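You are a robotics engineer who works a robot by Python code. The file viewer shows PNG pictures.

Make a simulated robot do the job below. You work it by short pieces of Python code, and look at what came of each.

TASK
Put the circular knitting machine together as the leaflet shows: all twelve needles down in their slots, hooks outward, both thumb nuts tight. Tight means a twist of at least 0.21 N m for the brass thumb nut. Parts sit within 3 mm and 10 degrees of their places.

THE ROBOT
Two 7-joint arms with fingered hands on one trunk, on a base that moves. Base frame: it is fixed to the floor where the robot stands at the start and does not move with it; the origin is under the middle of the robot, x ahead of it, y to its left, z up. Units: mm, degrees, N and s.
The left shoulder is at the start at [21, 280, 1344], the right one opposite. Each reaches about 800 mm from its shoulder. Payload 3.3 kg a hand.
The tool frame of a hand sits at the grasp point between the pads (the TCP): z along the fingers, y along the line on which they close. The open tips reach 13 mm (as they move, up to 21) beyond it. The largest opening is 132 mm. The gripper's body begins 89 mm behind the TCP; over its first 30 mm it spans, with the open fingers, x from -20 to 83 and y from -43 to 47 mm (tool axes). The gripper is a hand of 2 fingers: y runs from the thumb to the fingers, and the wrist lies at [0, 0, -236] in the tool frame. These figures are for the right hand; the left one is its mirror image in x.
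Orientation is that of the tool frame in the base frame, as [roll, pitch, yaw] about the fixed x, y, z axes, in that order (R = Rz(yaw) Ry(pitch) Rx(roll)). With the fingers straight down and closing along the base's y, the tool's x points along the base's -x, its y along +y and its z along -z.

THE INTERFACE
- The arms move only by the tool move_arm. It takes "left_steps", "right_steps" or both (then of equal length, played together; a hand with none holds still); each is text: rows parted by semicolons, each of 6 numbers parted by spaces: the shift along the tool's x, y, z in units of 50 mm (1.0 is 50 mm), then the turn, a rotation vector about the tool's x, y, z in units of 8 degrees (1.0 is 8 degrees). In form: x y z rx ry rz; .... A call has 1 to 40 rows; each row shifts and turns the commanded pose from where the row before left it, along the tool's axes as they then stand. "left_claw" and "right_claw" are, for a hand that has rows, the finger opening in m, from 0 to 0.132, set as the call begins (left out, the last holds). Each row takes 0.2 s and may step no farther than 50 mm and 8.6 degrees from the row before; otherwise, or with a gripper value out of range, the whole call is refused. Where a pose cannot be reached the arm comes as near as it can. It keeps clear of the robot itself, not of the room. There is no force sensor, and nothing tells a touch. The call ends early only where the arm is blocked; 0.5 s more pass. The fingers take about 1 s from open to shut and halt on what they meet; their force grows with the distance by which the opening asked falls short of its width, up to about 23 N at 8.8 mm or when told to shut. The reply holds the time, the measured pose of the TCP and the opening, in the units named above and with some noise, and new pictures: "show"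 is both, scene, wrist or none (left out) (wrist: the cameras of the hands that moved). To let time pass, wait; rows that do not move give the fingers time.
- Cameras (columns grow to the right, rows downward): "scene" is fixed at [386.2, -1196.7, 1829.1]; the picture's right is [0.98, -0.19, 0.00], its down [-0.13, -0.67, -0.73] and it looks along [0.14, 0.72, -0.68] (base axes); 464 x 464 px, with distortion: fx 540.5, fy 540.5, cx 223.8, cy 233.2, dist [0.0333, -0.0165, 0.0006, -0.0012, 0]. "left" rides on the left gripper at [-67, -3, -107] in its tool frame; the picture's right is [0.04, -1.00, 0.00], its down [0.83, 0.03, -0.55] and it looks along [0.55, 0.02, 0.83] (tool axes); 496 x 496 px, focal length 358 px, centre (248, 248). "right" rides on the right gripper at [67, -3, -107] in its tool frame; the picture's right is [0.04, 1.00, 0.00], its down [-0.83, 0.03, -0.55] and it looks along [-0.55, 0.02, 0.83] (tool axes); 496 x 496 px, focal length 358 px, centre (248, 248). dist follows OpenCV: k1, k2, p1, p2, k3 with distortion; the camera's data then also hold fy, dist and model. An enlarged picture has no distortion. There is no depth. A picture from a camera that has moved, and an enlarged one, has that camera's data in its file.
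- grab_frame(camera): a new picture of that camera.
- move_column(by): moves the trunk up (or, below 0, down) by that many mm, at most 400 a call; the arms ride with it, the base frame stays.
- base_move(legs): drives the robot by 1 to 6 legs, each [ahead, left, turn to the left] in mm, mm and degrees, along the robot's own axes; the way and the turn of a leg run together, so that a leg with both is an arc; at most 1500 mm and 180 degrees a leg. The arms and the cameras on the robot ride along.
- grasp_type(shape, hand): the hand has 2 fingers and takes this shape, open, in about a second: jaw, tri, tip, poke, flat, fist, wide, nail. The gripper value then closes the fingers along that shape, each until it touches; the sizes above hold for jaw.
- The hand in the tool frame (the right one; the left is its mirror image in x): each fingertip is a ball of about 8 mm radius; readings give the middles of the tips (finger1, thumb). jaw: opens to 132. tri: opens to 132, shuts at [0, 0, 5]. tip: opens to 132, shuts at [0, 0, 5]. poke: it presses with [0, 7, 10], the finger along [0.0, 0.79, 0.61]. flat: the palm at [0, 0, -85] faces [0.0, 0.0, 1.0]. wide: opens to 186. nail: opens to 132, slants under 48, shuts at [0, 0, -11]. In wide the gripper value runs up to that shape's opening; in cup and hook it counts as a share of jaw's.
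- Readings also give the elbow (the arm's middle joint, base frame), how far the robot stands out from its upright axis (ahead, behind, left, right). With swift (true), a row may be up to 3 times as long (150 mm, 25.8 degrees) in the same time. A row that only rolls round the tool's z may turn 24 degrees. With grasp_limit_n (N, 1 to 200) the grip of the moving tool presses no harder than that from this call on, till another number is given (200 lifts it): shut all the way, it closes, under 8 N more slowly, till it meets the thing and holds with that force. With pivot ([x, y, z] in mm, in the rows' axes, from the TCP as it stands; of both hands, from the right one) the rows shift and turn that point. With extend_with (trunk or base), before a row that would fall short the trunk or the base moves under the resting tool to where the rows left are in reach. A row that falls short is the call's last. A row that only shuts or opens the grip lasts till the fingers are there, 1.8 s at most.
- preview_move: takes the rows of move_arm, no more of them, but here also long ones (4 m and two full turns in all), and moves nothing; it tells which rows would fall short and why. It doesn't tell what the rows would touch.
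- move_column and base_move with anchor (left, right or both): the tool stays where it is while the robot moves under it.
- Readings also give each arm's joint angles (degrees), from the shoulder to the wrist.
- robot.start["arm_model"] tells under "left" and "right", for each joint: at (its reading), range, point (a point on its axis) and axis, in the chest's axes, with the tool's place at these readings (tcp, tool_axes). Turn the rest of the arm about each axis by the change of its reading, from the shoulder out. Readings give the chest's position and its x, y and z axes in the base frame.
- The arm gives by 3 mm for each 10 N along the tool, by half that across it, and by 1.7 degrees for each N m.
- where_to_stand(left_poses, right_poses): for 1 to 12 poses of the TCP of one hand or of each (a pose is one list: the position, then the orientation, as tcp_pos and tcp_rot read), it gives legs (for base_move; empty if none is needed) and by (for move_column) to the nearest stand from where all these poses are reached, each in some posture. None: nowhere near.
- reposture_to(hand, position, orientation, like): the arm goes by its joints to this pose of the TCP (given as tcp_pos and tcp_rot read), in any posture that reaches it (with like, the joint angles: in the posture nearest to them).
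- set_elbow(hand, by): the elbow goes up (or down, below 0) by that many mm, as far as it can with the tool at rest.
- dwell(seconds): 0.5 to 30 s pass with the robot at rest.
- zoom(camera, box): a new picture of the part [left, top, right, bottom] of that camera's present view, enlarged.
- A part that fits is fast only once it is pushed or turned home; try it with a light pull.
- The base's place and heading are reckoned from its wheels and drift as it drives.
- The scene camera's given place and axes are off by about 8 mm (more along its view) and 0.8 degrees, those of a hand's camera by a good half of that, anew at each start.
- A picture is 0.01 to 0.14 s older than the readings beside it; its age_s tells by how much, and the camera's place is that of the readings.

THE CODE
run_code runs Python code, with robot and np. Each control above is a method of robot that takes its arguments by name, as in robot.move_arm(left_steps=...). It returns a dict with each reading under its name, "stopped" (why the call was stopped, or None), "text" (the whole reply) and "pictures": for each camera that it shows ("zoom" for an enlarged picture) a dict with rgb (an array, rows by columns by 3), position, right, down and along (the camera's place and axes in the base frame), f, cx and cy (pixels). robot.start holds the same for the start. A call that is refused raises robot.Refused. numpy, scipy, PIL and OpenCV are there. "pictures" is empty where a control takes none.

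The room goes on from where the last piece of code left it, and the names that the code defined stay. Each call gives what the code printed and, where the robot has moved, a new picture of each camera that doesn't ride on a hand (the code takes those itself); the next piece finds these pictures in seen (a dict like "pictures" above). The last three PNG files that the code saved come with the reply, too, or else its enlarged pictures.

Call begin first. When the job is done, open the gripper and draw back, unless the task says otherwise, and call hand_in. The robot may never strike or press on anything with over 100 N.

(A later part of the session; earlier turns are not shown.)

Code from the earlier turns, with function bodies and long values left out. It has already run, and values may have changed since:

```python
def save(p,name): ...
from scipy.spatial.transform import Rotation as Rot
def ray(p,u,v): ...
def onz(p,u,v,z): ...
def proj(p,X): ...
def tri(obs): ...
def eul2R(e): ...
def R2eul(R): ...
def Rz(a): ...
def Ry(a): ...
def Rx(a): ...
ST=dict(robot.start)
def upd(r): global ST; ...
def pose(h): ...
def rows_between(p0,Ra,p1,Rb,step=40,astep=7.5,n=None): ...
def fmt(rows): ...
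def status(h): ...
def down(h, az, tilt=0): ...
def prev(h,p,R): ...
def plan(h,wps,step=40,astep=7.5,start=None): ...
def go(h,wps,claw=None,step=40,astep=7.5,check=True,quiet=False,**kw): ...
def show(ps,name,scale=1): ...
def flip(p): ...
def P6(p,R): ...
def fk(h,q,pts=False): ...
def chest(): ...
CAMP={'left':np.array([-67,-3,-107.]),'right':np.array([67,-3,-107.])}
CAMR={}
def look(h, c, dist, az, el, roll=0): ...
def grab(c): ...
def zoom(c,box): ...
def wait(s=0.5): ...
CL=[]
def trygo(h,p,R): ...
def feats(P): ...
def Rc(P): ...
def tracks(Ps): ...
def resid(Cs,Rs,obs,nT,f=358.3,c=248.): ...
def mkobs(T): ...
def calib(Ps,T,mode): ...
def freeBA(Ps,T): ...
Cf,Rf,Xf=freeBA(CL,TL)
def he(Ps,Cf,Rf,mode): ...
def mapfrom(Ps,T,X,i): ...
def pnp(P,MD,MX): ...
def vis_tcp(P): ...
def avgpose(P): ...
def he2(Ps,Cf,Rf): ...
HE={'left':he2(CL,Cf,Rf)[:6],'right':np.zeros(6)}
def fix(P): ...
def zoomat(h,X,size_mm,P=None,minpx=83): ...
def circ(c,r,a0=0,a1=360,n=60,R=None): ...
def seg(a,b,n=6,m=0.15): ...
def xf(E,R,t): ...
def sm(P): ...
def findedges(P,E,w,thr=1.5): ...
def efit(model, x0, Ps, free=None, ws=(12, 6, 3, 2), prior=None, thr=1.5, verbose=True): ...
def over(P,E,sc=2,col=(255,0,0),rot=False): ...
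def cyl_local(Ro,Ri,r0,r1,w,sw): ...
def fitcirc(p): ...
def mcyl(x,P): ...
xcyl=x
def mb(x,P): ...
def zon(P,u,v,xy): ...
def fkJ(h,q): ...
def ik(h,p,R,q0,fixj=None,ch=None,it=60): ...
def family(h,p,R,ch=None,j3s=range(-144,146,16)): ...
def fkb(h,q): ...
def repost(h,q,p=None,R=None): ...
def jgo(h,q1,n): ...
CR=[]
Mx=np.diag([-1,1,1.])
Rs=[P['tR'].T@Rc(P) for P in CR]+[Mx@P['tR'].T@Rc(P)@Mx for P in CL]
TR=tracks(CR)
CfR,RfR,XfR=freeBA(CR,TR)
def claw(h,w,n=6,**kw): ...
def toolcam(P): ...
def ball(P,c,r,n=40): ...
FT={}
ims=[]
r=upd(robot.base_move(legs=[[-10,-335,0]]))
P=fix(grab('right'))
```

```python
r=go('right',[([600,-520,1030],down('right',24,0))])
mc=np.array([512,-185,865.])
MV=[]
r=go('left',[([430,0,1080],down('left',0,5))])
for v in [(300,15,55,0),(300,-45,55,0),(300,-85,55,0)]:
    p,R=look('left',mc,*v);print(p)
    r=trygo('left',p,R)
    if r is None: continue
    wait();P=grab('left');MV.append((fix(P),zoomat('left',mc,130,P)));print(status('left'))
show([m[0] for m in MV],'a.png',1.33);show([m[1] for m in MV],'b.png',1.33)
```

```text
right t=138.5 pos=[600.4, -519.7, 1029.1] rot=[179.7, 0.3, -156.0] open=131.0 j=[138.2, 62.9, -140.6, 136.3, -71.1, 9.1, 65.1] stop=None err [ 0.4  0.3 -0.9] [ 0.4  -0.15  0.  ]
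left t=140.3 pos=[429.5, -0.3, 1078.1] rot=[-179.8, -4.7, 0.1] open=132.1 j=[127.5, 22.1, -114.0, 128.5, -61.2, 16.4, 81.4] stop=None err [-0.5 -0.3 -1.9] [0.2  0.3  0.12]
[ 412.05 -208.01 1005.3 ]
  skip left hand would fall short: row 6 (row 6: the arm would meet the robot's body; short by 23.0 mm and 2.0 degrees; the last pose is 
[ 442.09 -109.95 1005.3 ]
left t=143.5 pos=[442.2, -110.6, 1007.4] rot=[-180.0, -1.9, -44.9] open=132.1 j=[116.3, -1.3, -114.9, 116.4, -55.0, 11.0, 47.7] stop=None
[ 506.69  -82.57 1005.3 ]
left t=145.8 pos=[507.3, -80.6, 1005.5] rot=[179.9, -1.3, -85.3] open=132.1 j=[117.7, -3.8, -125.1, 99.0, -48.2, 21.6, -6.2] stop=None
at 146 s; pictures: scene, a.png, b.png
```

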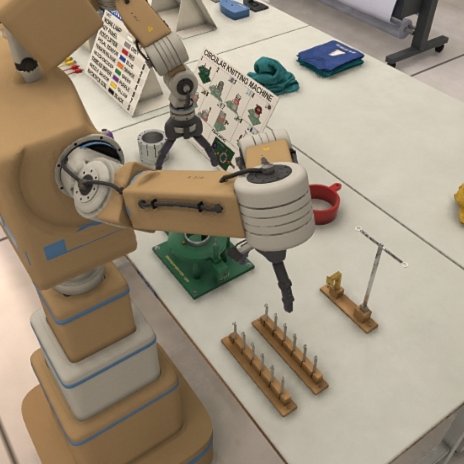

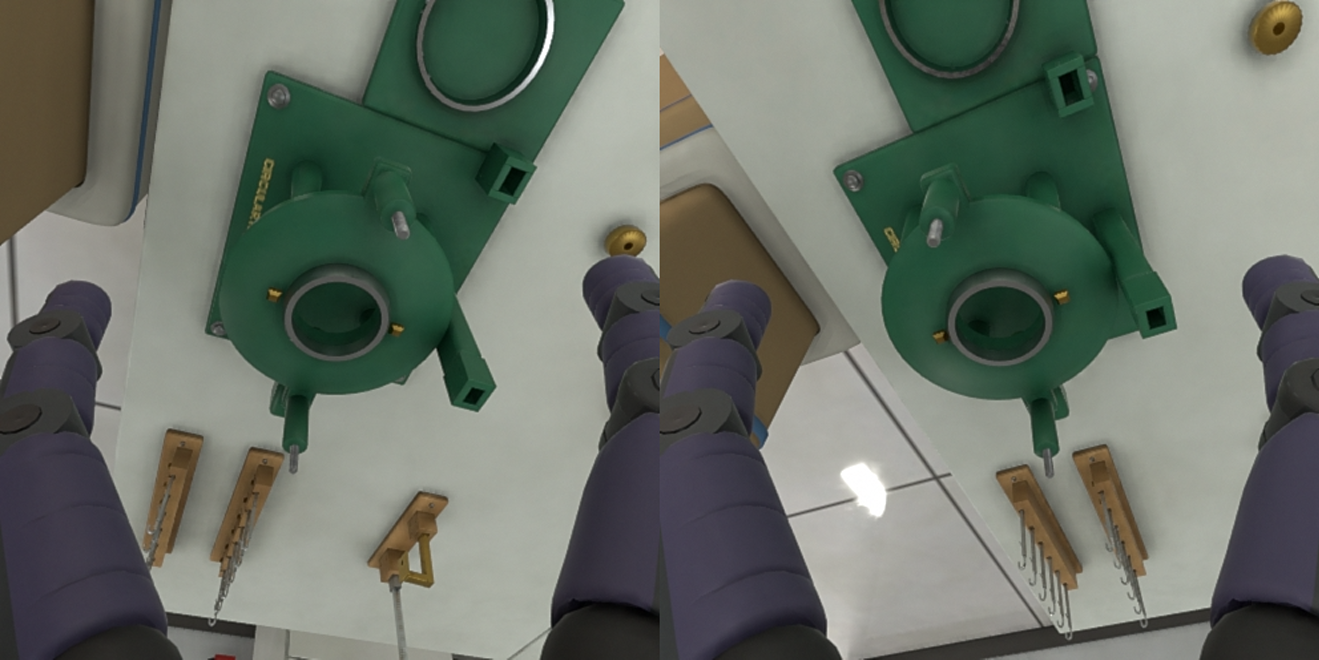

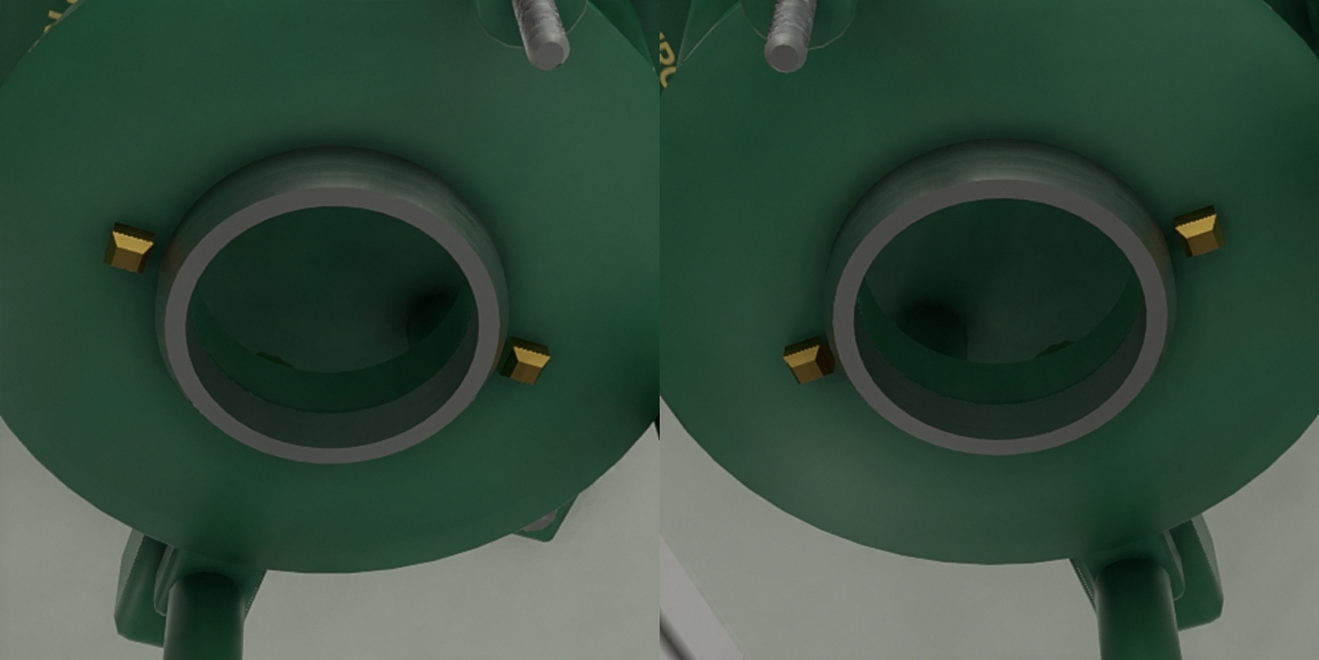

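```python
def t2(A,B,a,b,s=1.33,off=660): return tri([(A,a[0]/s,a[1]/s),(B,(b[0]-off)/s,b[1]/s)])
A,B=MV[0][0],MV[1][0];Az,Bz=MV[0][1],MV[1][1]
pt={}
for n,a,b in [('studL',(402,233),(934,242)),('studR',(294,470),(1048,473)),('post',(473,396),(1157,317)),('mast',(512,179),(1070,87)),('bolt',(279,97),(853,181)),('nut2',(628,245),(1278,27))]:
    pt[n],e=t2(A,B,a,b);print(n,pt[n],e)
for n,a,b in [('keyN',(127,259),(806,372)),('keyF',(527,373),(1201,243)),('studL',(545,55),(787,57))]:
    pt[n],e=t2(Az,Bz,a,b);print(n,pt[n],e)
def msp(x,P): return np.vstack([circ(x[:3],x[3]),circ(x[:3],x[4])])
c=(pt['keyN']+pt['keyF'])/2
o=tri([(Az,332/1.33,322/1.33),(Bz,(1000-660)/1.33,313/1.33)])[0];print(c,o)
xs=efit(msp,[*o,33.3,29],[Az,Bz],ws=(6,4,2))
d=pt['studL']-pt['studR'];print('axis',np.degrees(np.arctan2(d[1],d[0]))-90,np.linalg.norm(d));d=pt['keyF']-pt['keyN'];print('keys',np.degrees(np.arctan2(d[1],d[0])),np.linalg.norm(d))
def mpl(x,P): return circ([xs[0],xs[1],x[0]],x[1],-150,-10)
print(efit(mpl,[xs[2]-14,80],[A,B],ws=(6,3,2)))
show([over(Az,msp(xs,0)),over(Bz,msp(xs,0))],'a.png',.7)
```

```text
studL [ 478.78 -105.46  913.45] [0.04 0.04]
studR [ 547.48 -263.95  916.23] [0.65 0.65]
post [ 596.37 -151.78  900.35] [0.45 0.45]
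mast [549.59 -54.63 805.74] [0.11 0.11]
bolt [ 407.64 -124.57  774.84] [0.41 0.41]
nut2 [676.55 -22.61 773.58] [0.63 0.63]
keyN [ 474.52 -202.54  857.66] [0.26 0.26]
keyF [ 552.71 -168.54  857.81] [0.32 0.32]
studL [ 479.05 -105.6   914.35] [0.36 0.36]
[ 513.61 -185.54  857.73] [ 514.08 -186.11  858.22]
fit [ 514.55 -185.81  858.48   32.39   28.82] med 0.80 inl 0.22
axis 23.37083631417491 172.5123214197367
keys 23.496098967501787 85.26005042756881
fit [847.68  78.85] med 0.23 inl 0.85
[847.68  78.85]
at 146 s; pictures: a.png
```

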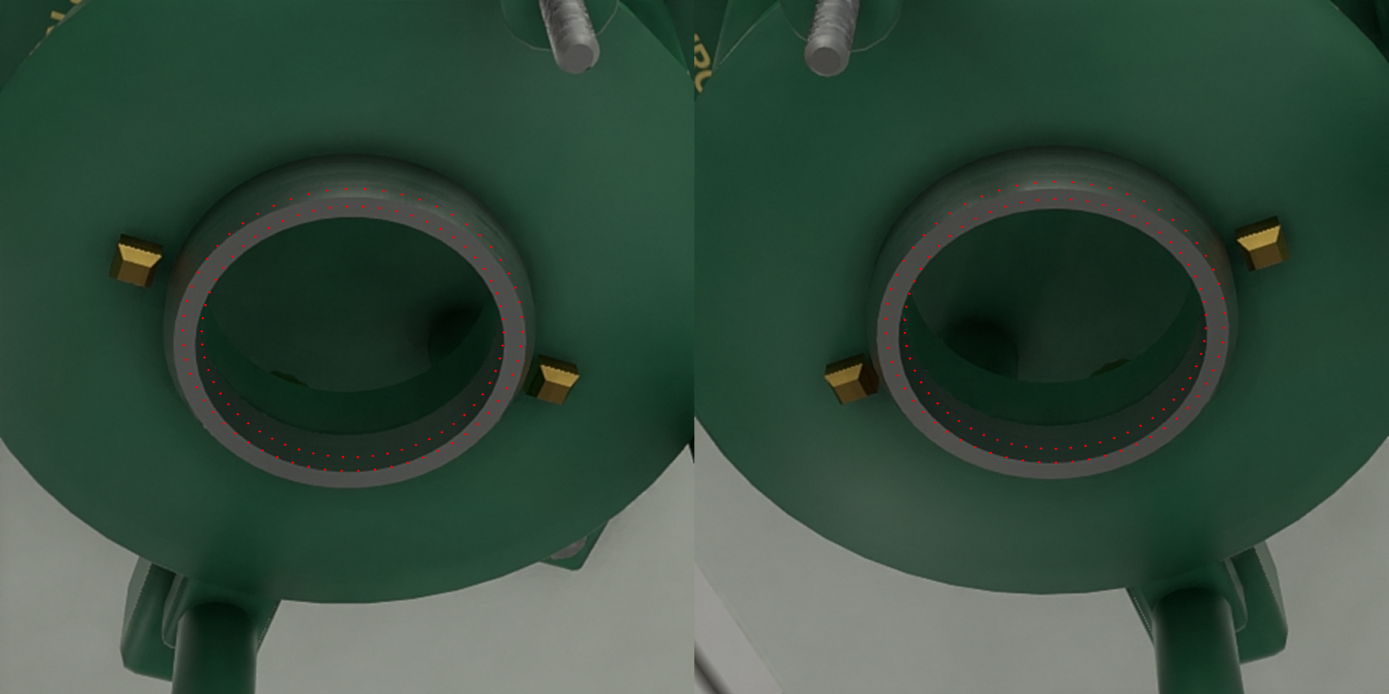

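```python
p,R=look('left',mc,270,-5,58);print(p)
r=trygo('left',p,R)
if r: wait();P=grab('left');MV.append((fix(P),zoomat('left',mc,130,P)));print(status('left'))
xs=efit(msp,[513.6,-185.5,864,33,29],[m[1] for m in MV],ws=(8,6,4,2))
for m in MV: efit(msp,xs,[m[1]],free=[0,1],ws=(4,2))
def mpl(x,P):
    az=np.degrees(np.arctan2(P['along'][1],P['along'][0]));return circ([xs[0],xs[1],x[0]],x[1],az-100,az+100)
print(efit(mpl,[850,79],[m[0] for m in MV],ws=(4,3,2)))
show([over(m[1],msp(xs,0),1) for m in MV]+[MV[-1][0]],'a.png')
```

```text
[ 433.46 -175.14  985.06]
left t=149.0 pos=[433.9, -175.6, 985.4] rot=[179.7, 1.3, -5.0] open=132.1 j=[107.9, -13.5, -108.0, 106.2, -63.8, 11.6, 91.0] stop=None
fit [ 514.12 -185.45  863.74   33.09   28.93] med 0.63 inl 0.61
fit [ 513.65 -185.84  863.74   33.09   28.93] med 0.16 inl 0.98
fit [ 513.91 -185.05  863.74   33.09   28.93] med 0.22 inl 0.97
fit [ 514.23 -185.5   863.74   33.09   28.93] med 0.07 inl 1.00
fit [848.96  78.14] med 0.23 inl 0.83
[848.96  78.14]
at 149 s; pictures: scene, a.png
```

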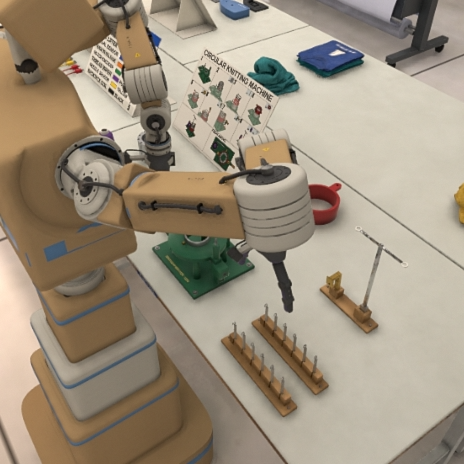

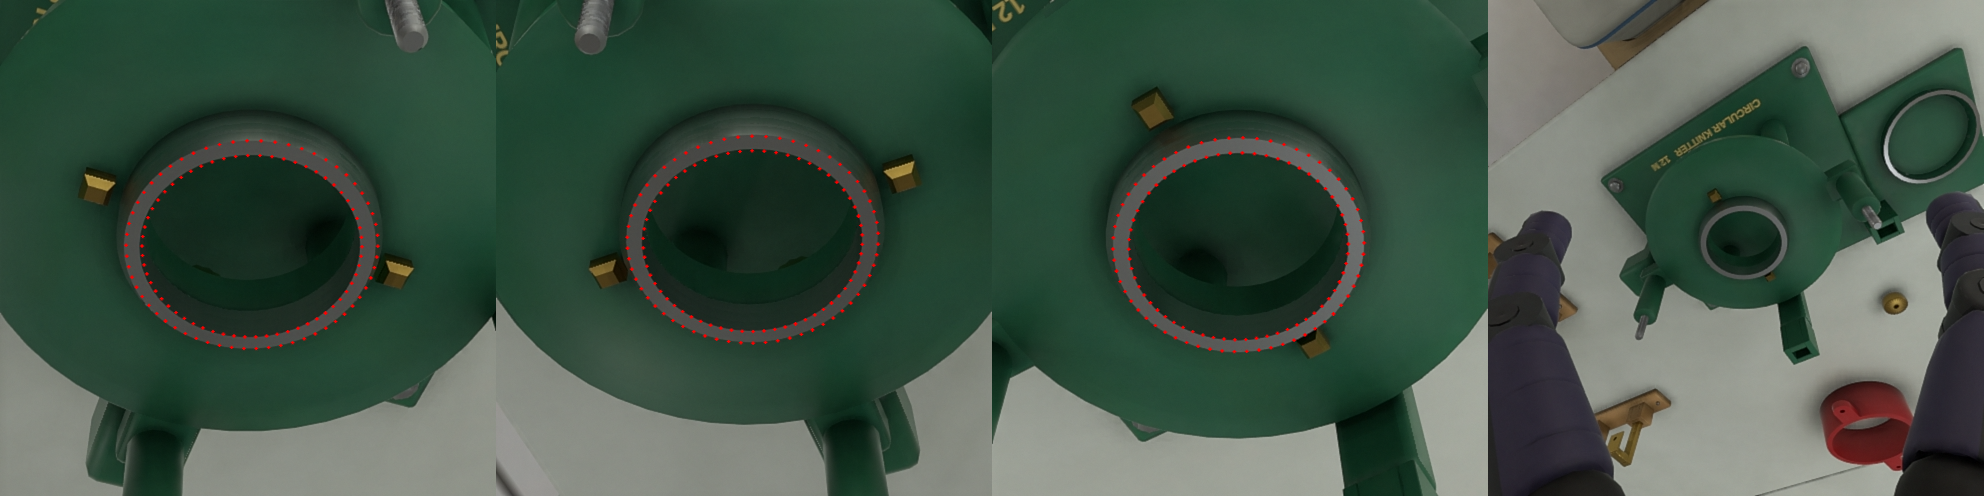

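```python
MC=np.array([513.9,-185.5,851.]);MH=23.45
def M(x,y,z): return np.r_[MC[:2]+(Rz(MH)@[x,y,0])[:2],z]
CMD={h:pose(h) for h in('left','right')}
def blend(h,k=0.3):
    p,R=CMD[h];pm,Rm=pose(h);rv=Rot.from_matrix(Rm@R.T).as_rotvec()
    if np.linalg.norm(pm-p)>6 or np.degrees(np.linalg.norm(rv))>2: k=1
    CMD[h]=(p+k*(pm-p),Rot.from_rotvec(k*rv).as_matrix()@R)
def resync():
    for h in CMD: CMD[h]=pose(h)
def go(h,wps,claw=None,step=40,astep=7.5,check=True,quiet=False,free=True,**kw):
    rows,p,R=plan(h,wps,step,astep,CMD[h])
    if check and len(rows)<=40:
        t=robot.preview_move(**{h+'_steps':fmt(rows)})['text']
        if 'fall short' in t: print('NOT MOVED:',t.split('left fingertips')[0].split('right fingertips')[0]); return None
    for i in range(0,len(rows),40):
        a={h+'_steps':fmt(rows[i:i+40])}
        if claw is not None: a[h+'_claw']=claw/1000
        r=upd(robot.move_arm(**a,**kw))
        if r['stopped']: print('STOPPED',r['stopped']); break
    pm,Rm=pose(h);CMD[h]=(p,R)
    if r['stopped']: CMD[h]=(pm,Rm)
    elif free: blend(h)
    if not quiet: print(status(h),'err',pm-p,np.degrees(Rot.from_matrix(Rm@R.T).as_rotvec()))
    return r
def trygo(h,p,R): return go(h,[(p,R)],quiet=True)
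def rel(h,d=(0,0,0),rv=(0,0,0),about=None,**kw):
    p,R=CMD[h];G=Rot.from_rotvec(np.radians(rv)).as_matrix();c=p if about is None else np.array(about,float)
    kw.setdefault('free',False);kw.setdefault('check',False)
    return go(h,[(c+G@(p-c)+np.array(d,float),G@R)],**kw)
Rg=down('left',-12.8)
r=go('left',[([430,-50,1030],down('left',-10)),([420,300,1000],Rg),([415,338,920],Rg)])
wait();P=grab('left');Z=zoomat('left',xcyl[:3],125,P)
x=efit(mcyl,xcyl,[Z],free=range(4),ws=(25,15,8,4,2));show([fix(P),over(Z,mcyl(x,0),1)],'a.png',1.5)
```

```text
left t=152.6 pos=[413.3, 339.2, 919.5] rot=[180.0, 0.3, -12.6] open=132.1 j=[97.6, 46.3, -127.1, 64.9, -62.6, 17.3, -14.6] stop=None err [-1.7  1.2 -0.5] [0.07 0.29 0.2 ]
fit [ 445.7   330.01  836.4  -148.04   49.78   35.93   43.58   47.4     6.91    3.13] med 0.11 inl 0.96
at 153 s; pictures: scene, a.png
```

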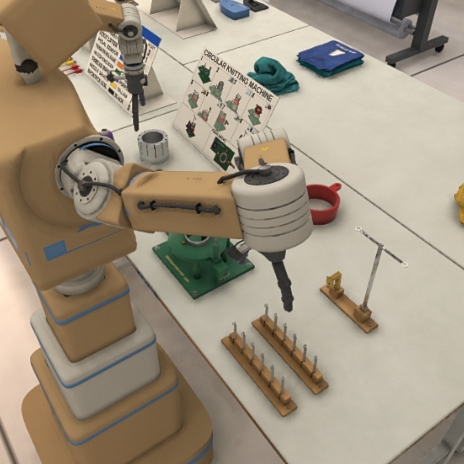

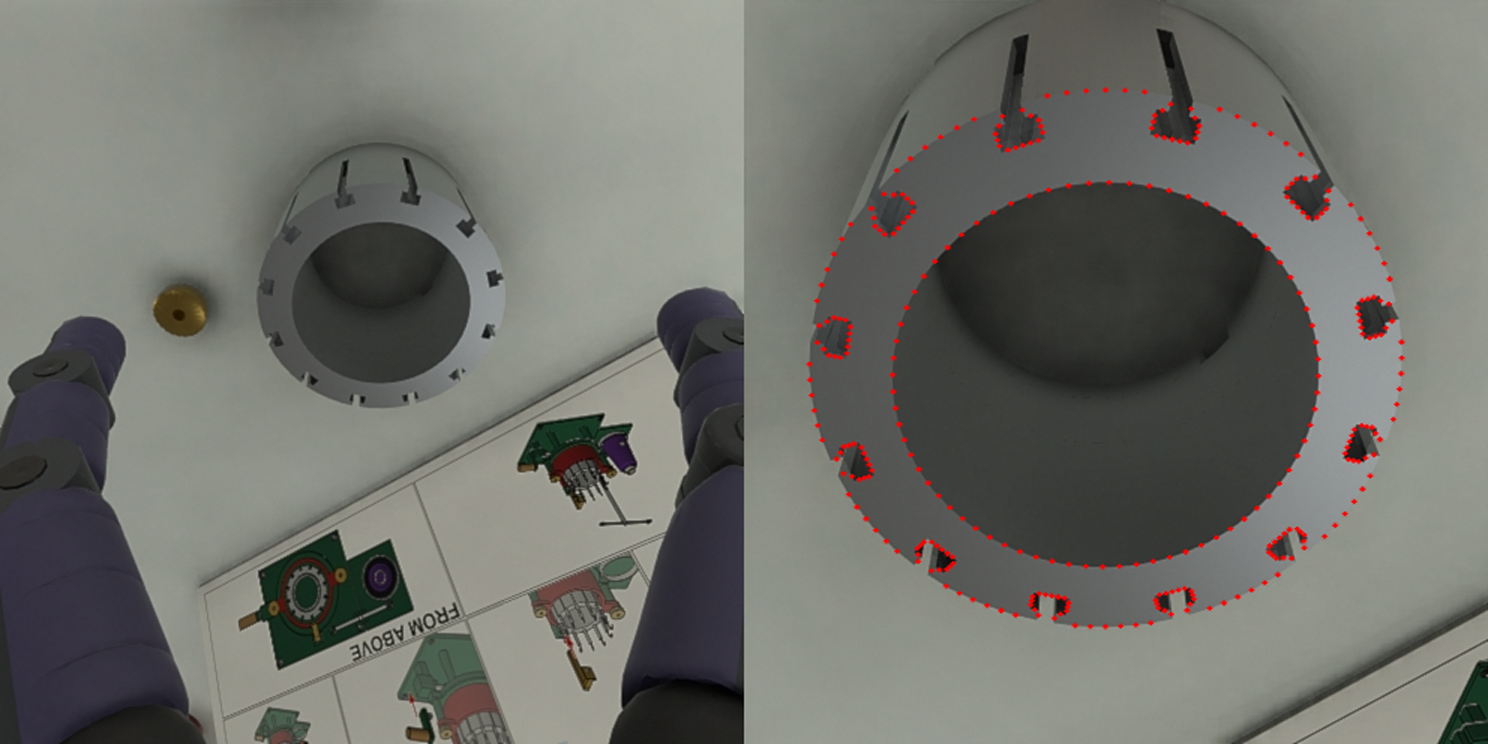

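```python
xc=x.copy();Rg=down('left',-13.04);Rp=down('left',-13.04-(31.96-MH))
def pv(h,wps):
    rows,_,_=plan(h,wps,48,8,CMD[h]);t=robot.preview_move(**{h+'_steps':fmt(rows[:40])})['text'];return len(rows),t.split(h+' fingertips')[0]
print(pv('left',[([*xc[:2],880],Rg),([*xc[:2],819],Rg),([*xc[:2],1000],Rg),(M(0,0,1000),Rp),(M(0,0,908),Rp)]))
r=go('left',[([*xc[:2],880],Rg),([*xc[:2],850],Rg,15)]);wait()
P=fix(grab('left'));x=efit(mcyl,xc,[P],free=range(4),ws=(6,4,2));print(P['tp'],P['tR'].T@(x[:3]-P['tp']));show(over(P,mcyl(x,0),2),'a.png')
```

```text
(21, "left hand would fall short: row 19, 21 (row 19: the arm would meet the robot's body; short by 12.0 mm and 0.0 degrees; the last pose is in reach with the trunk moved by -300.0 mm; with extend_with the robot looks for a place from which the rows are in reach)\n")
left t=155.0 pos=[445.2, 329.6, 850.9] rot=[-179.7, 0.4, -13.1] open=132.1 j=[84.2, 34.6, -127.5, 46.8, -54.4, 22.2, -15.2] stop=None err [-0.5  -0.41  0.9 ] [ 0.38  0.32 -0.06]
fit [ 445.33  330.14  836.33 -148.06   49.78   35.93   43.58   47.4     6.91    3.13] med 0.13 inl 0.92
[445.34 329.75 851.71] [-0.01 -0.31 15.38]
at 155 s; pictures: scene, a.png
```

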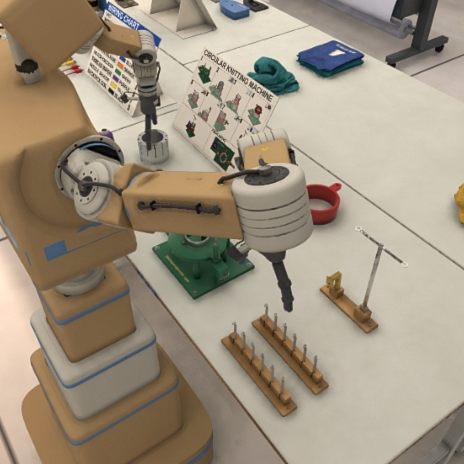

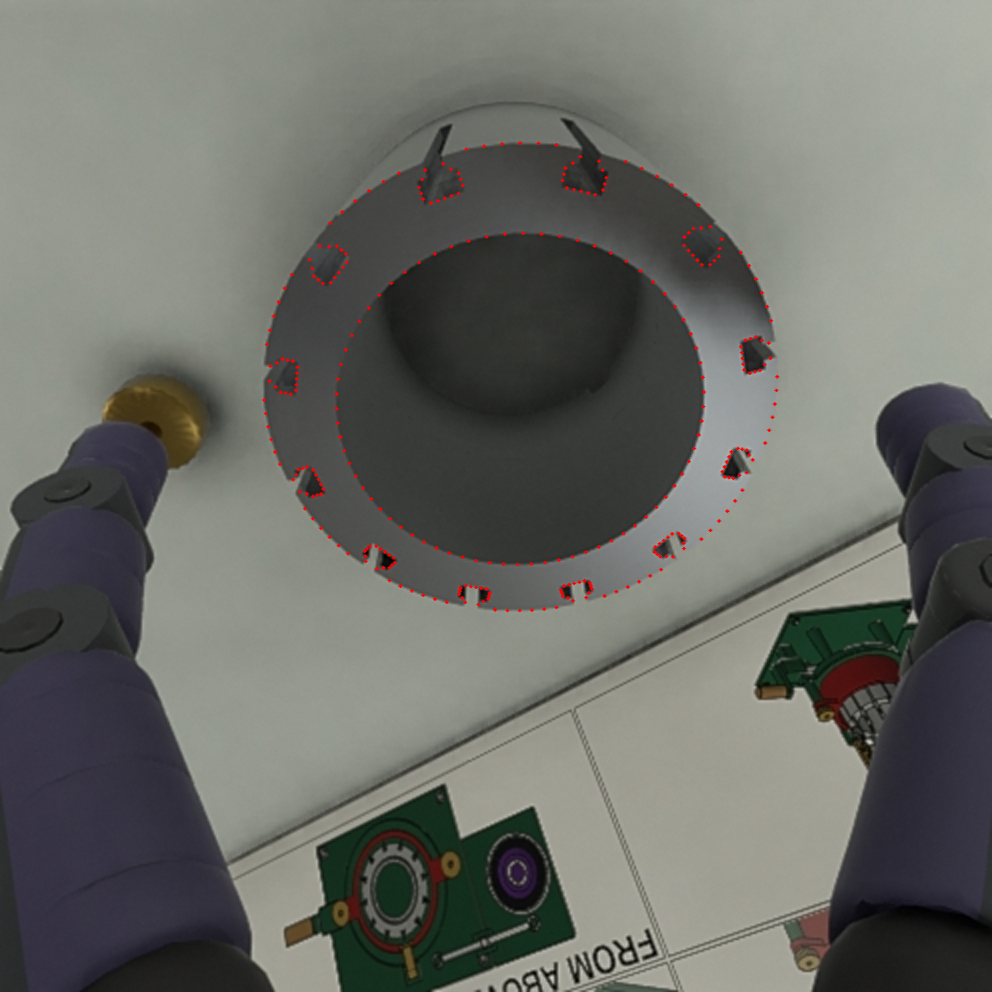

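```python
r=go('left',[([*xc[:2],819],Rg,10)])
if r:
    claw('left',104,4);claw('left',70,6);print(status('left'),ST['left_fingertips'])
    r=rel('left',[0,0,25],step=6);wait()
    def mcyl6(x,P): return xf(cyl_local(*xcyl[4:10]),Rz(x[3])@Rot.from_rotvec(np.radians([x[4],x[5],0])).as_matrix(),x[:3])
    P=fix(grab('left'));x=efit(mcyl6,[*xc[:2],836+25,xc[3],0,0],[P],ws=(12,8,4,2));print(P['tp'],P['tR'].T@(x[:3]-P['tp']));show(over(P,mcyl6(x,0),2),'a.png')
```

```text
left t=156.6 pos=[446.9, 331.1, 819.6] rot=[180.0, 0.1, -13.1] open=132.1 j=[78.3, 30.9, -128.9, 38.0, -50.2, 25.9, -16.0] stop=None err [1.2  1.09 0.6 ] [ 0.02  0.1  -0.06]
left t=160.4 pos=[447.2, 331.2, 820.1] rot=[-179.9, 0.0, -13.1] open=91.1 j=[78.4, 31.0, -128.8, 38.2, -50.2, 25.7, -15.9] stop=None [[-0.4, 53.3, 5.8], [-0.2, -53.5, 4.9]]
left t=161.9 pos=[446.8, 330.0, 845.1] rot=[-179.9, 0.0, -13.0] open=91.0 j=[83.0, 34.6, -126.9, 45.7, -53.8, 22.2, -15.8] stop=None err [ 0.74 -0.33  0.92] [ 0.09 -0.05  0.06]
fit [ 445.69  330.14  860.67 -148.      0.01    0.07] med 0.16 inl 0.89
[446.4  330.34 845.7 ] [ -0.63   0.31 -14.96]
at 162 s; pictures: scene, a.png
```

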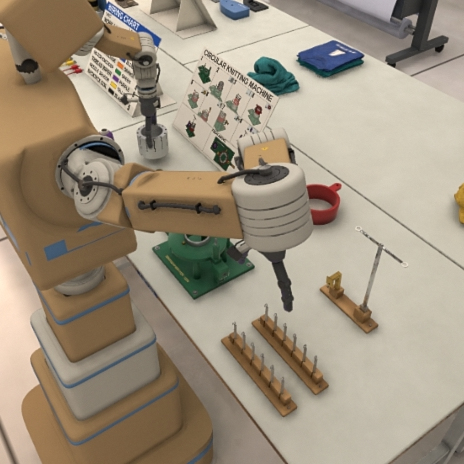

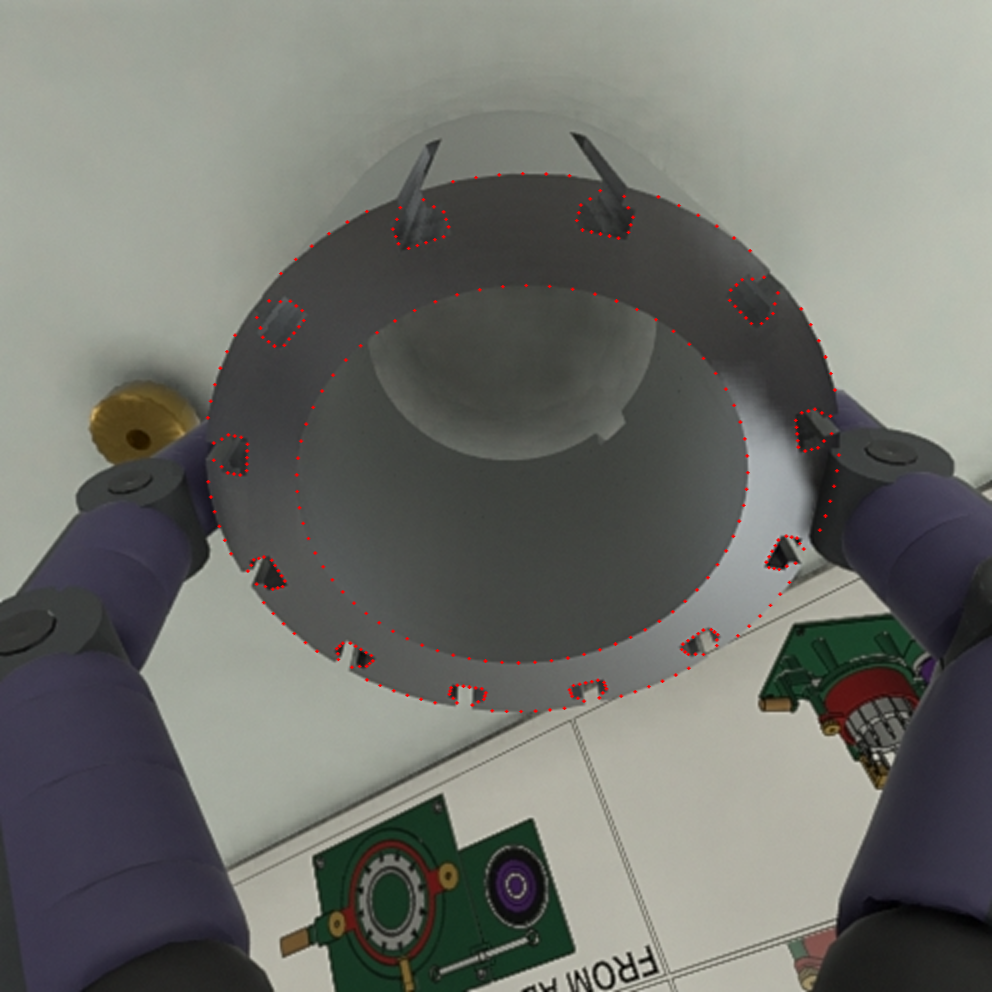

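```python
r=go('left',[([*xc[:2],1000],Rg,25),(M(0,220,1000),Rp,30)])
r=upd(robot.base_move(legs=[[0,-120,0]]));print(ST['robot x, y, heading'],r['stopped']);wait();resync()
print(pv('left',[(M(0,0,1000),Rp),(M(0,0,908),Rp)]))
P=fix(grab('left'));show(P,'a.png',2);print(status('left'))
```

```text
left t=167.0 pos=[426.7, 14.1, 999.6] rot=[179.8, 0.0, -21.2] open=91.0 j=[106.3, 23.6, -109.5, 121.2, -71.3, 5.7, 51.4] stop=None err [ 0.35 -2.23 -0.4 ] [-0.19  0.07  0.35]
[255.8, -389.3, 23.1] None
(5, 'every row is in reach\n')
left t=169.4 pos=[474.9, -97.3, 1000.5] rot=[-179.9, 0.0, -21.5] open=91.0 j=[106.2, 23.5, -109.6, 121.4, -71.4, 5.4, 51.7] stop=None
at 169 s; pictures: scene, a.png
```

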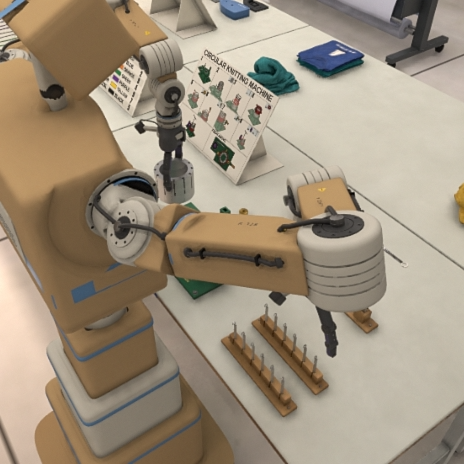

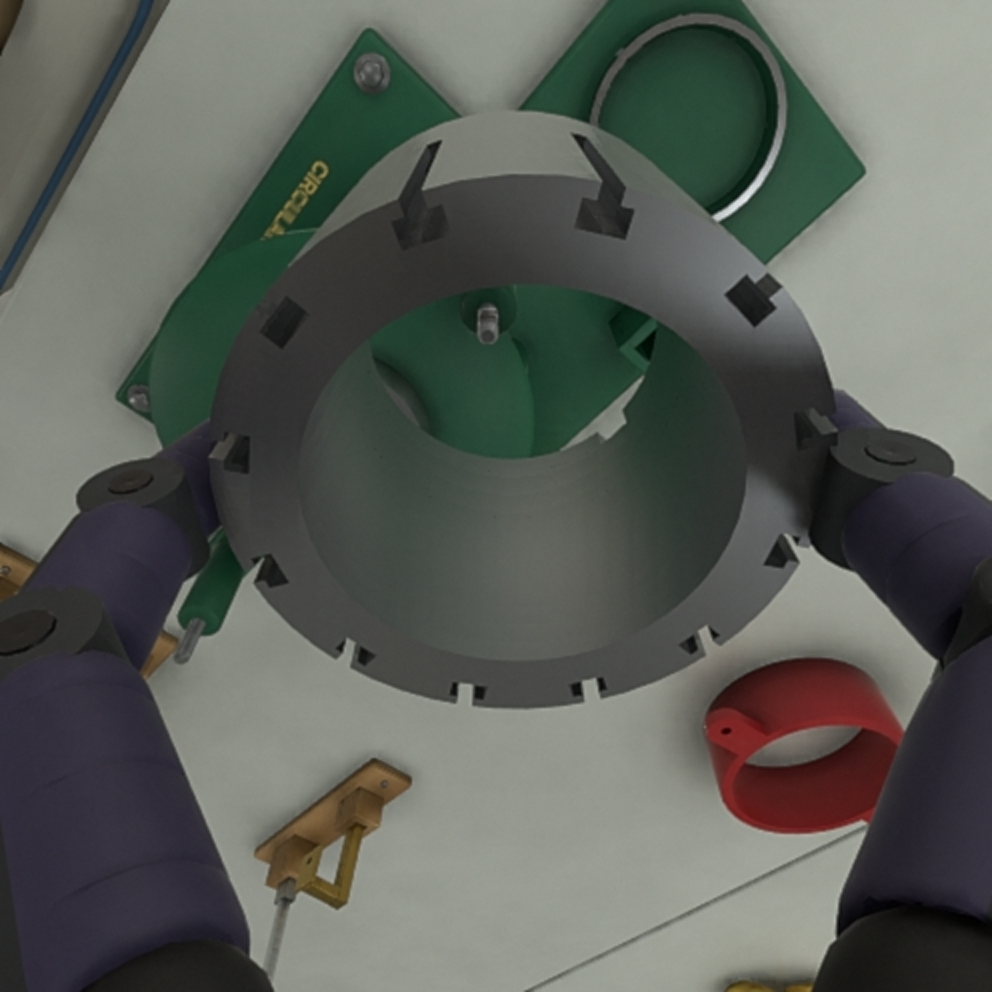

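```python
r=go('left',[(M(0,0,1000),Rp,30),(M(0,0,945),Rp,15)]);wait()
P=fix(grab('left'));xh=efit(mcyl6,[*P['tp'][:2],P['tp'][2]+15,MH-180,0,0],[P],ws=(8,4,2));print(P['tp'],P['tR'].T@(xh[:3]-P['tp']))
Z=fix(zoom('left',[170,120,340,290]))
def mbot(x): return xf(circ([0,0,-75],35.93),Rz(x[3])@Rot.from_rotvec(np.radians([x[4],x[5],0])).as_matrix(),x[:3])
show([over(P,circ([*MC[:2],849],78.2),2),over(Z,np.vstack([msp([*MC[:2],863.7,33.1,28.9],0),mbot(xh)]),2)],'a.png')
```

```text
left t=171.6 pos=[514.1, -186.2, 944.1] rot=[-179.9, 0.1, -21.5] open=91.0 j=[98.8, 2.6, -114.2, 104.5, -65.0, 2.2, 55.9] stop=None err [ 0.2 -0.7 -0.9] [0.13 0.06 0.05]
fit [ 513.85 -185.46  958.3  -156.48   -0.12    0.1 ] med 0.12 inl 0.94
[ 514.36 -185.36  944.21] [ -0.45   0.25 -14.09]
at 172 s; pictures: scene, a.png
```

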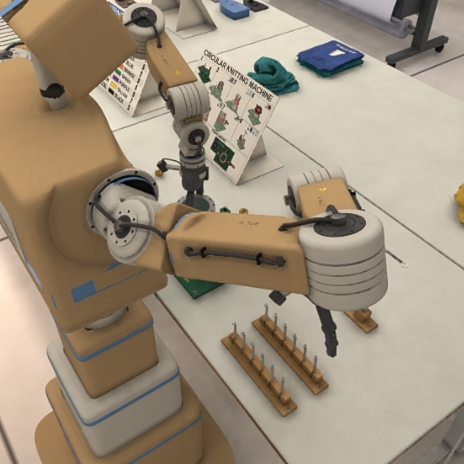

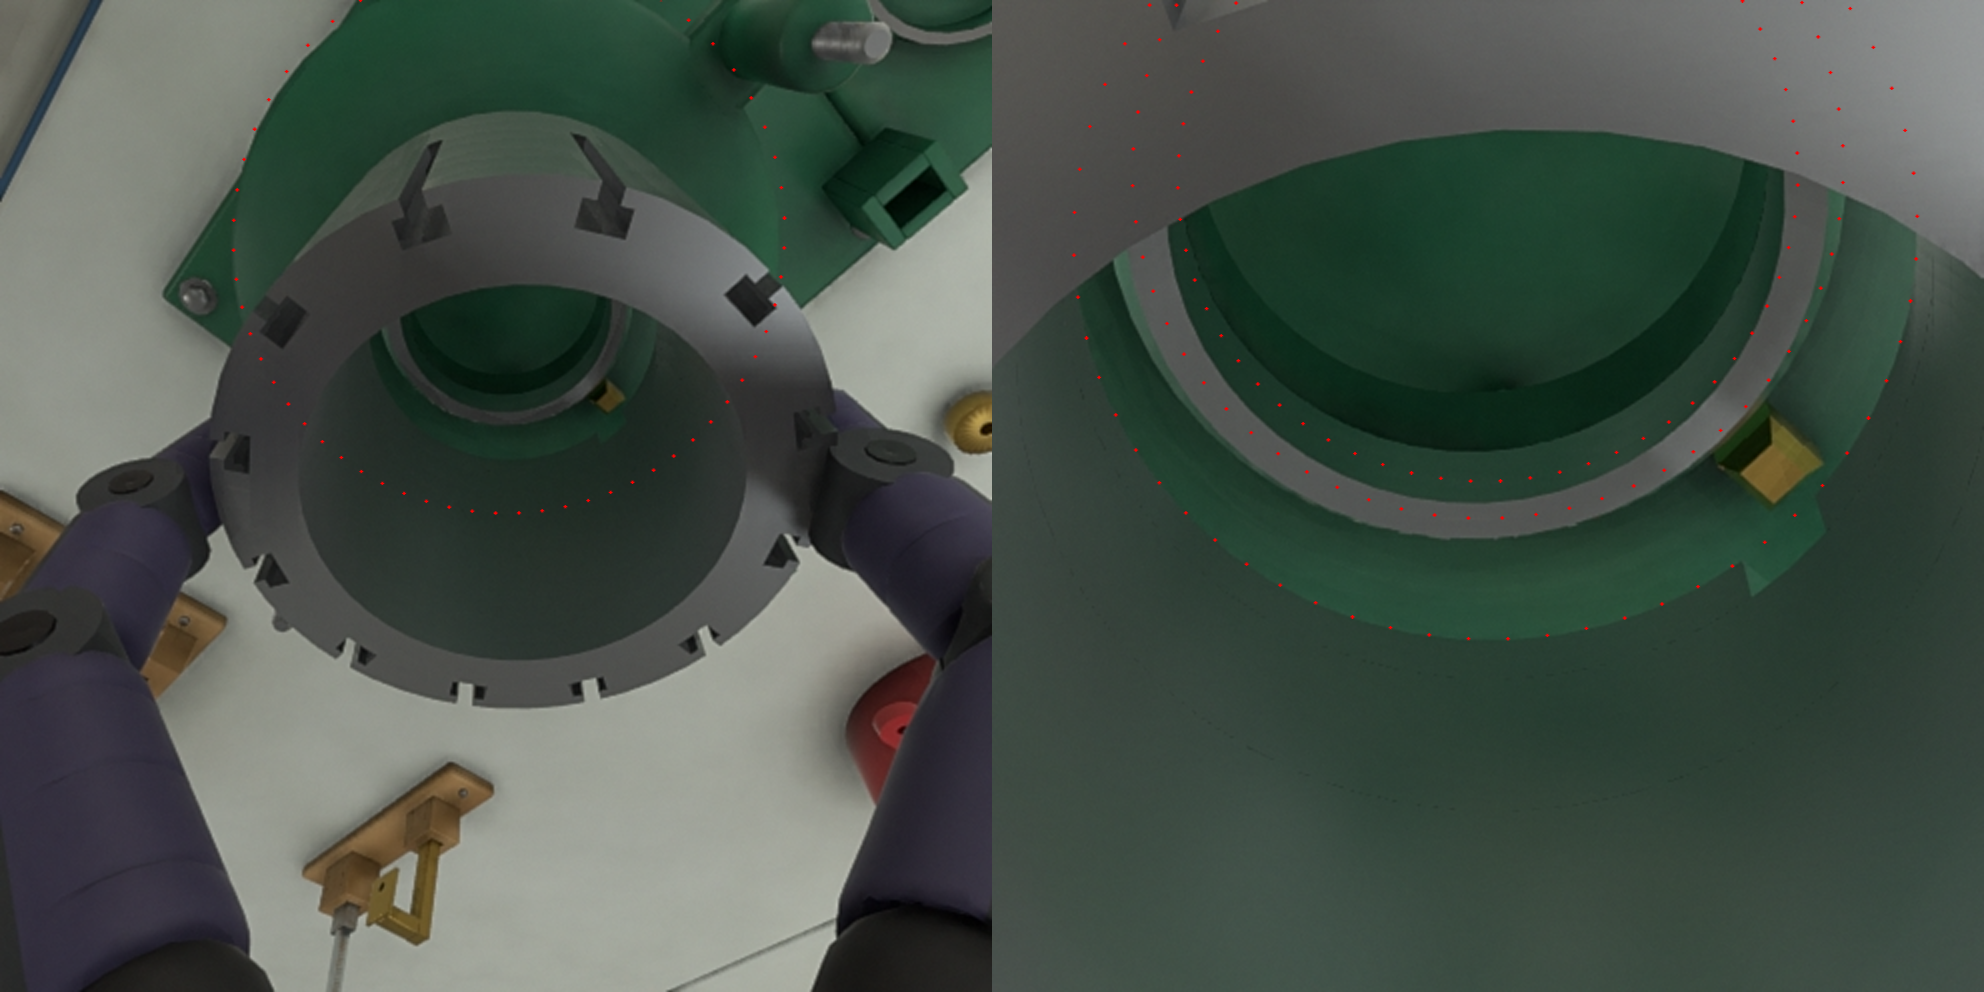

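```python
def marc(x,P): return np.vstack([circ(x[:3],33.09,-95,10,30),circ(x[:3],28.93,-100,55,40)])
d=onz(Z,(1480-992)/2,502/2,863.7)-onz(Z,(1480-992)/2,481/2,863.7);d2=onz(Z,(1168-992)/2,240/2,863.7)-onz(Z,(1183-992)/2,240/2,863.7)
xa=efit(marc,np.r_[MC[:2],863.7]+d+d2,[Z],free=[0,1],ws=(5,3,2))
xb=efit(marc,xa,[Z],free=[0,1,2],ws=(3,2))
key=onz(Z,(1778-992)/2,462/2,857.7);print(key,np.linalg.norm((key-xa)[:2]),np.degrees(np.arctan2(*(key-xa)[1::-1])))
print('stud',onz(P,877/2,43/2,914.3)-pt['studL'])
show(over(Z,marc(xa,0),1),'a.png')
```

```text
fit [ 515.63 -187.51  863.7 ] med 0.13 inl 0.99
fit [ 515.56 -187.48  863.85] med 0.13 inl 0.99
[ 553.53 -169.77  857.7 ] 41.84666425586826 25.080823710948145
stud [ 1.99 -0.23 -0.05]
at 172 s; pictures: a.png
```

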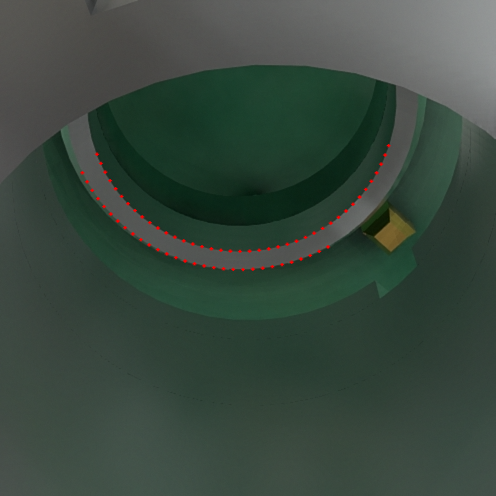

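```python
Rt=Rz(xh[3])@Rot.from_rotvec(np.radians([xh[4],xh[5],0])).as_matrix();bot=xh[:3]+Rt@[0,0,-75]
r=rel('left',[*(xa-bot)[:2],-16],step=6);wait()
P=fix(grab('left'));xh=efit(mcyl6,[*P['tp'][:2],P['tp'][2]+14,MH-180,0,0],[P],ws=(8,4,2))
Z=fix(zoom('left',[170,120,340,290]));xa=efit(marc,xa,[Z],free=[0,1],ws=(8,5,3,2))
Zk=zoomat('left',np.r_[xa[:2]+42*Rz(MH)[:2,0],858],30)
def keyE(c,h):
    return xf(np.vstack([seg([39,s*2.2,0],[46,s*2.2,0],6,0) for s in(-1,1)]+[seg([30,0,0],[50,0,0],12,0)]),Rz(h),[c[0],c[1],857.7])
show([over(Z,np.vstack([marc(xa,0),mbot(xh)]),2),over(Zk,keyE(xa,MH),2)],'a.png')
```

```text
left t=173.6 pos=[515.5, -186.6, 927.9] rot=[-179.9, 0.0, -21.5] open=91.0 j=[96.5, 1.8, -115.5, 102.5, -64.1, 0.5, 54.8] stop=None err [-0.19  1.36 -0.83] [ 0.05 -0.05  0.03]
fit [ 515.04 -186.79  942.43 -156.46   -0.22    0.05] med 0.13 inl 0.93
fit [ 515.1  -187.26  863.7 ] med 0.14 inl 0.96
at 174 s; pictures: scene, a.png
```

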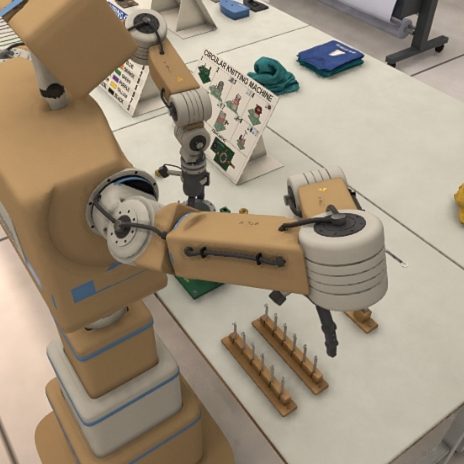

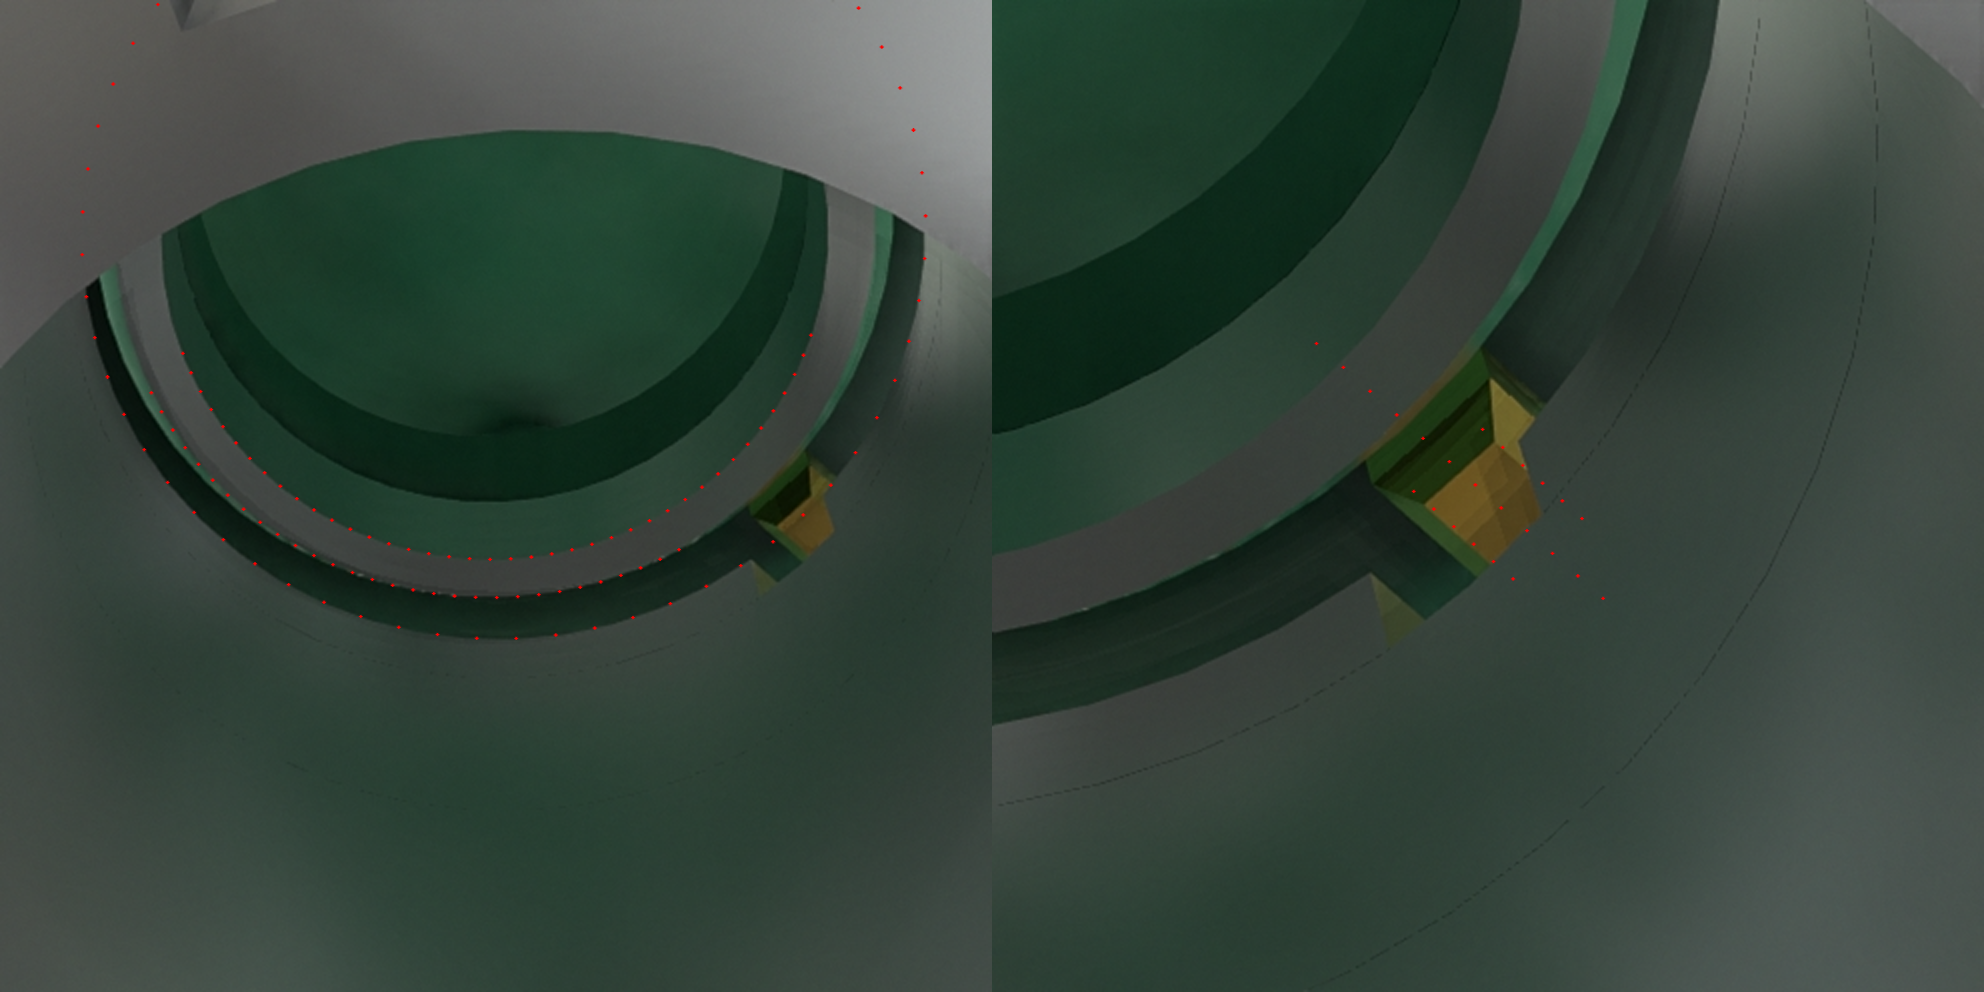

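```python
def cylnow(z):
    P=fix(grab('left'));x=efit(mcyl6,[*P['tp'][:2],P['tp'][2]+z,MH-180,0,0],[P],ws=(10,8,4,2));print('  in hand',P['tR'].T@(x[:3]-P['tp']));return P,x
for dz in (-8,-6,-4):
    r=rel('left',[0,-0.1,dz],step=2);P,xh=cylnow(14)
Z=fix(zoom('left',[170,120,340,290]));show([P,Z],'a.png',1.5)
```

```text
left t=175.5 pos=[515.6, -187.0, 919.5] rot=[-179.9, 0.1, -21.5] open=91.0 j=[95.4, 1.5, -116.2, 101.5, -63.5, -0.3, 54.1] stop=None err [-0.09  1.06 -1.23] [0.09 0.04 0.03]
fit [ 515.6  -186.43  934.14 -156.53   -0.12    0.08] med 0.12 inl 0.94
  in hand [ -0.46   0.26 -14.08]
left t=176.6 pos=[515.1, -185.8, 914.8] rot=[-179.9, 0.1, -21.6] open=91.0 j=[94.7, 1.3, -116.7, 100.7, -63.2, -0.7, 53.5] stop=None err [-0.59  2.36  0.07] [ 0.09  0.04 -0.07]
fit [ 515.51 -186.21  928.99 -156.52   -0.37   -0.22] med 0.12 inl 0.94
  in hand [ -0.38   0.28 -14.09]
left t=177.4 pos=[515.6, -187.1, 911.6] rot=[180.0, 0.1, -21.5] open=91.0 j=[94.3, 1.3, -116.9, 100.4, -63.0, -1.0, 53.2] stop=None err [-0.09  1.16  0.87] [-0.    0.08  0.04]
fit [ 515.78 -186.63  926.11 -156.54   -0.05   -0.01] med 0.12 inl 0.94
  in hand [ -0.54   0.27 -14.24]
at 177 s; pictures: scene, a.png
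```

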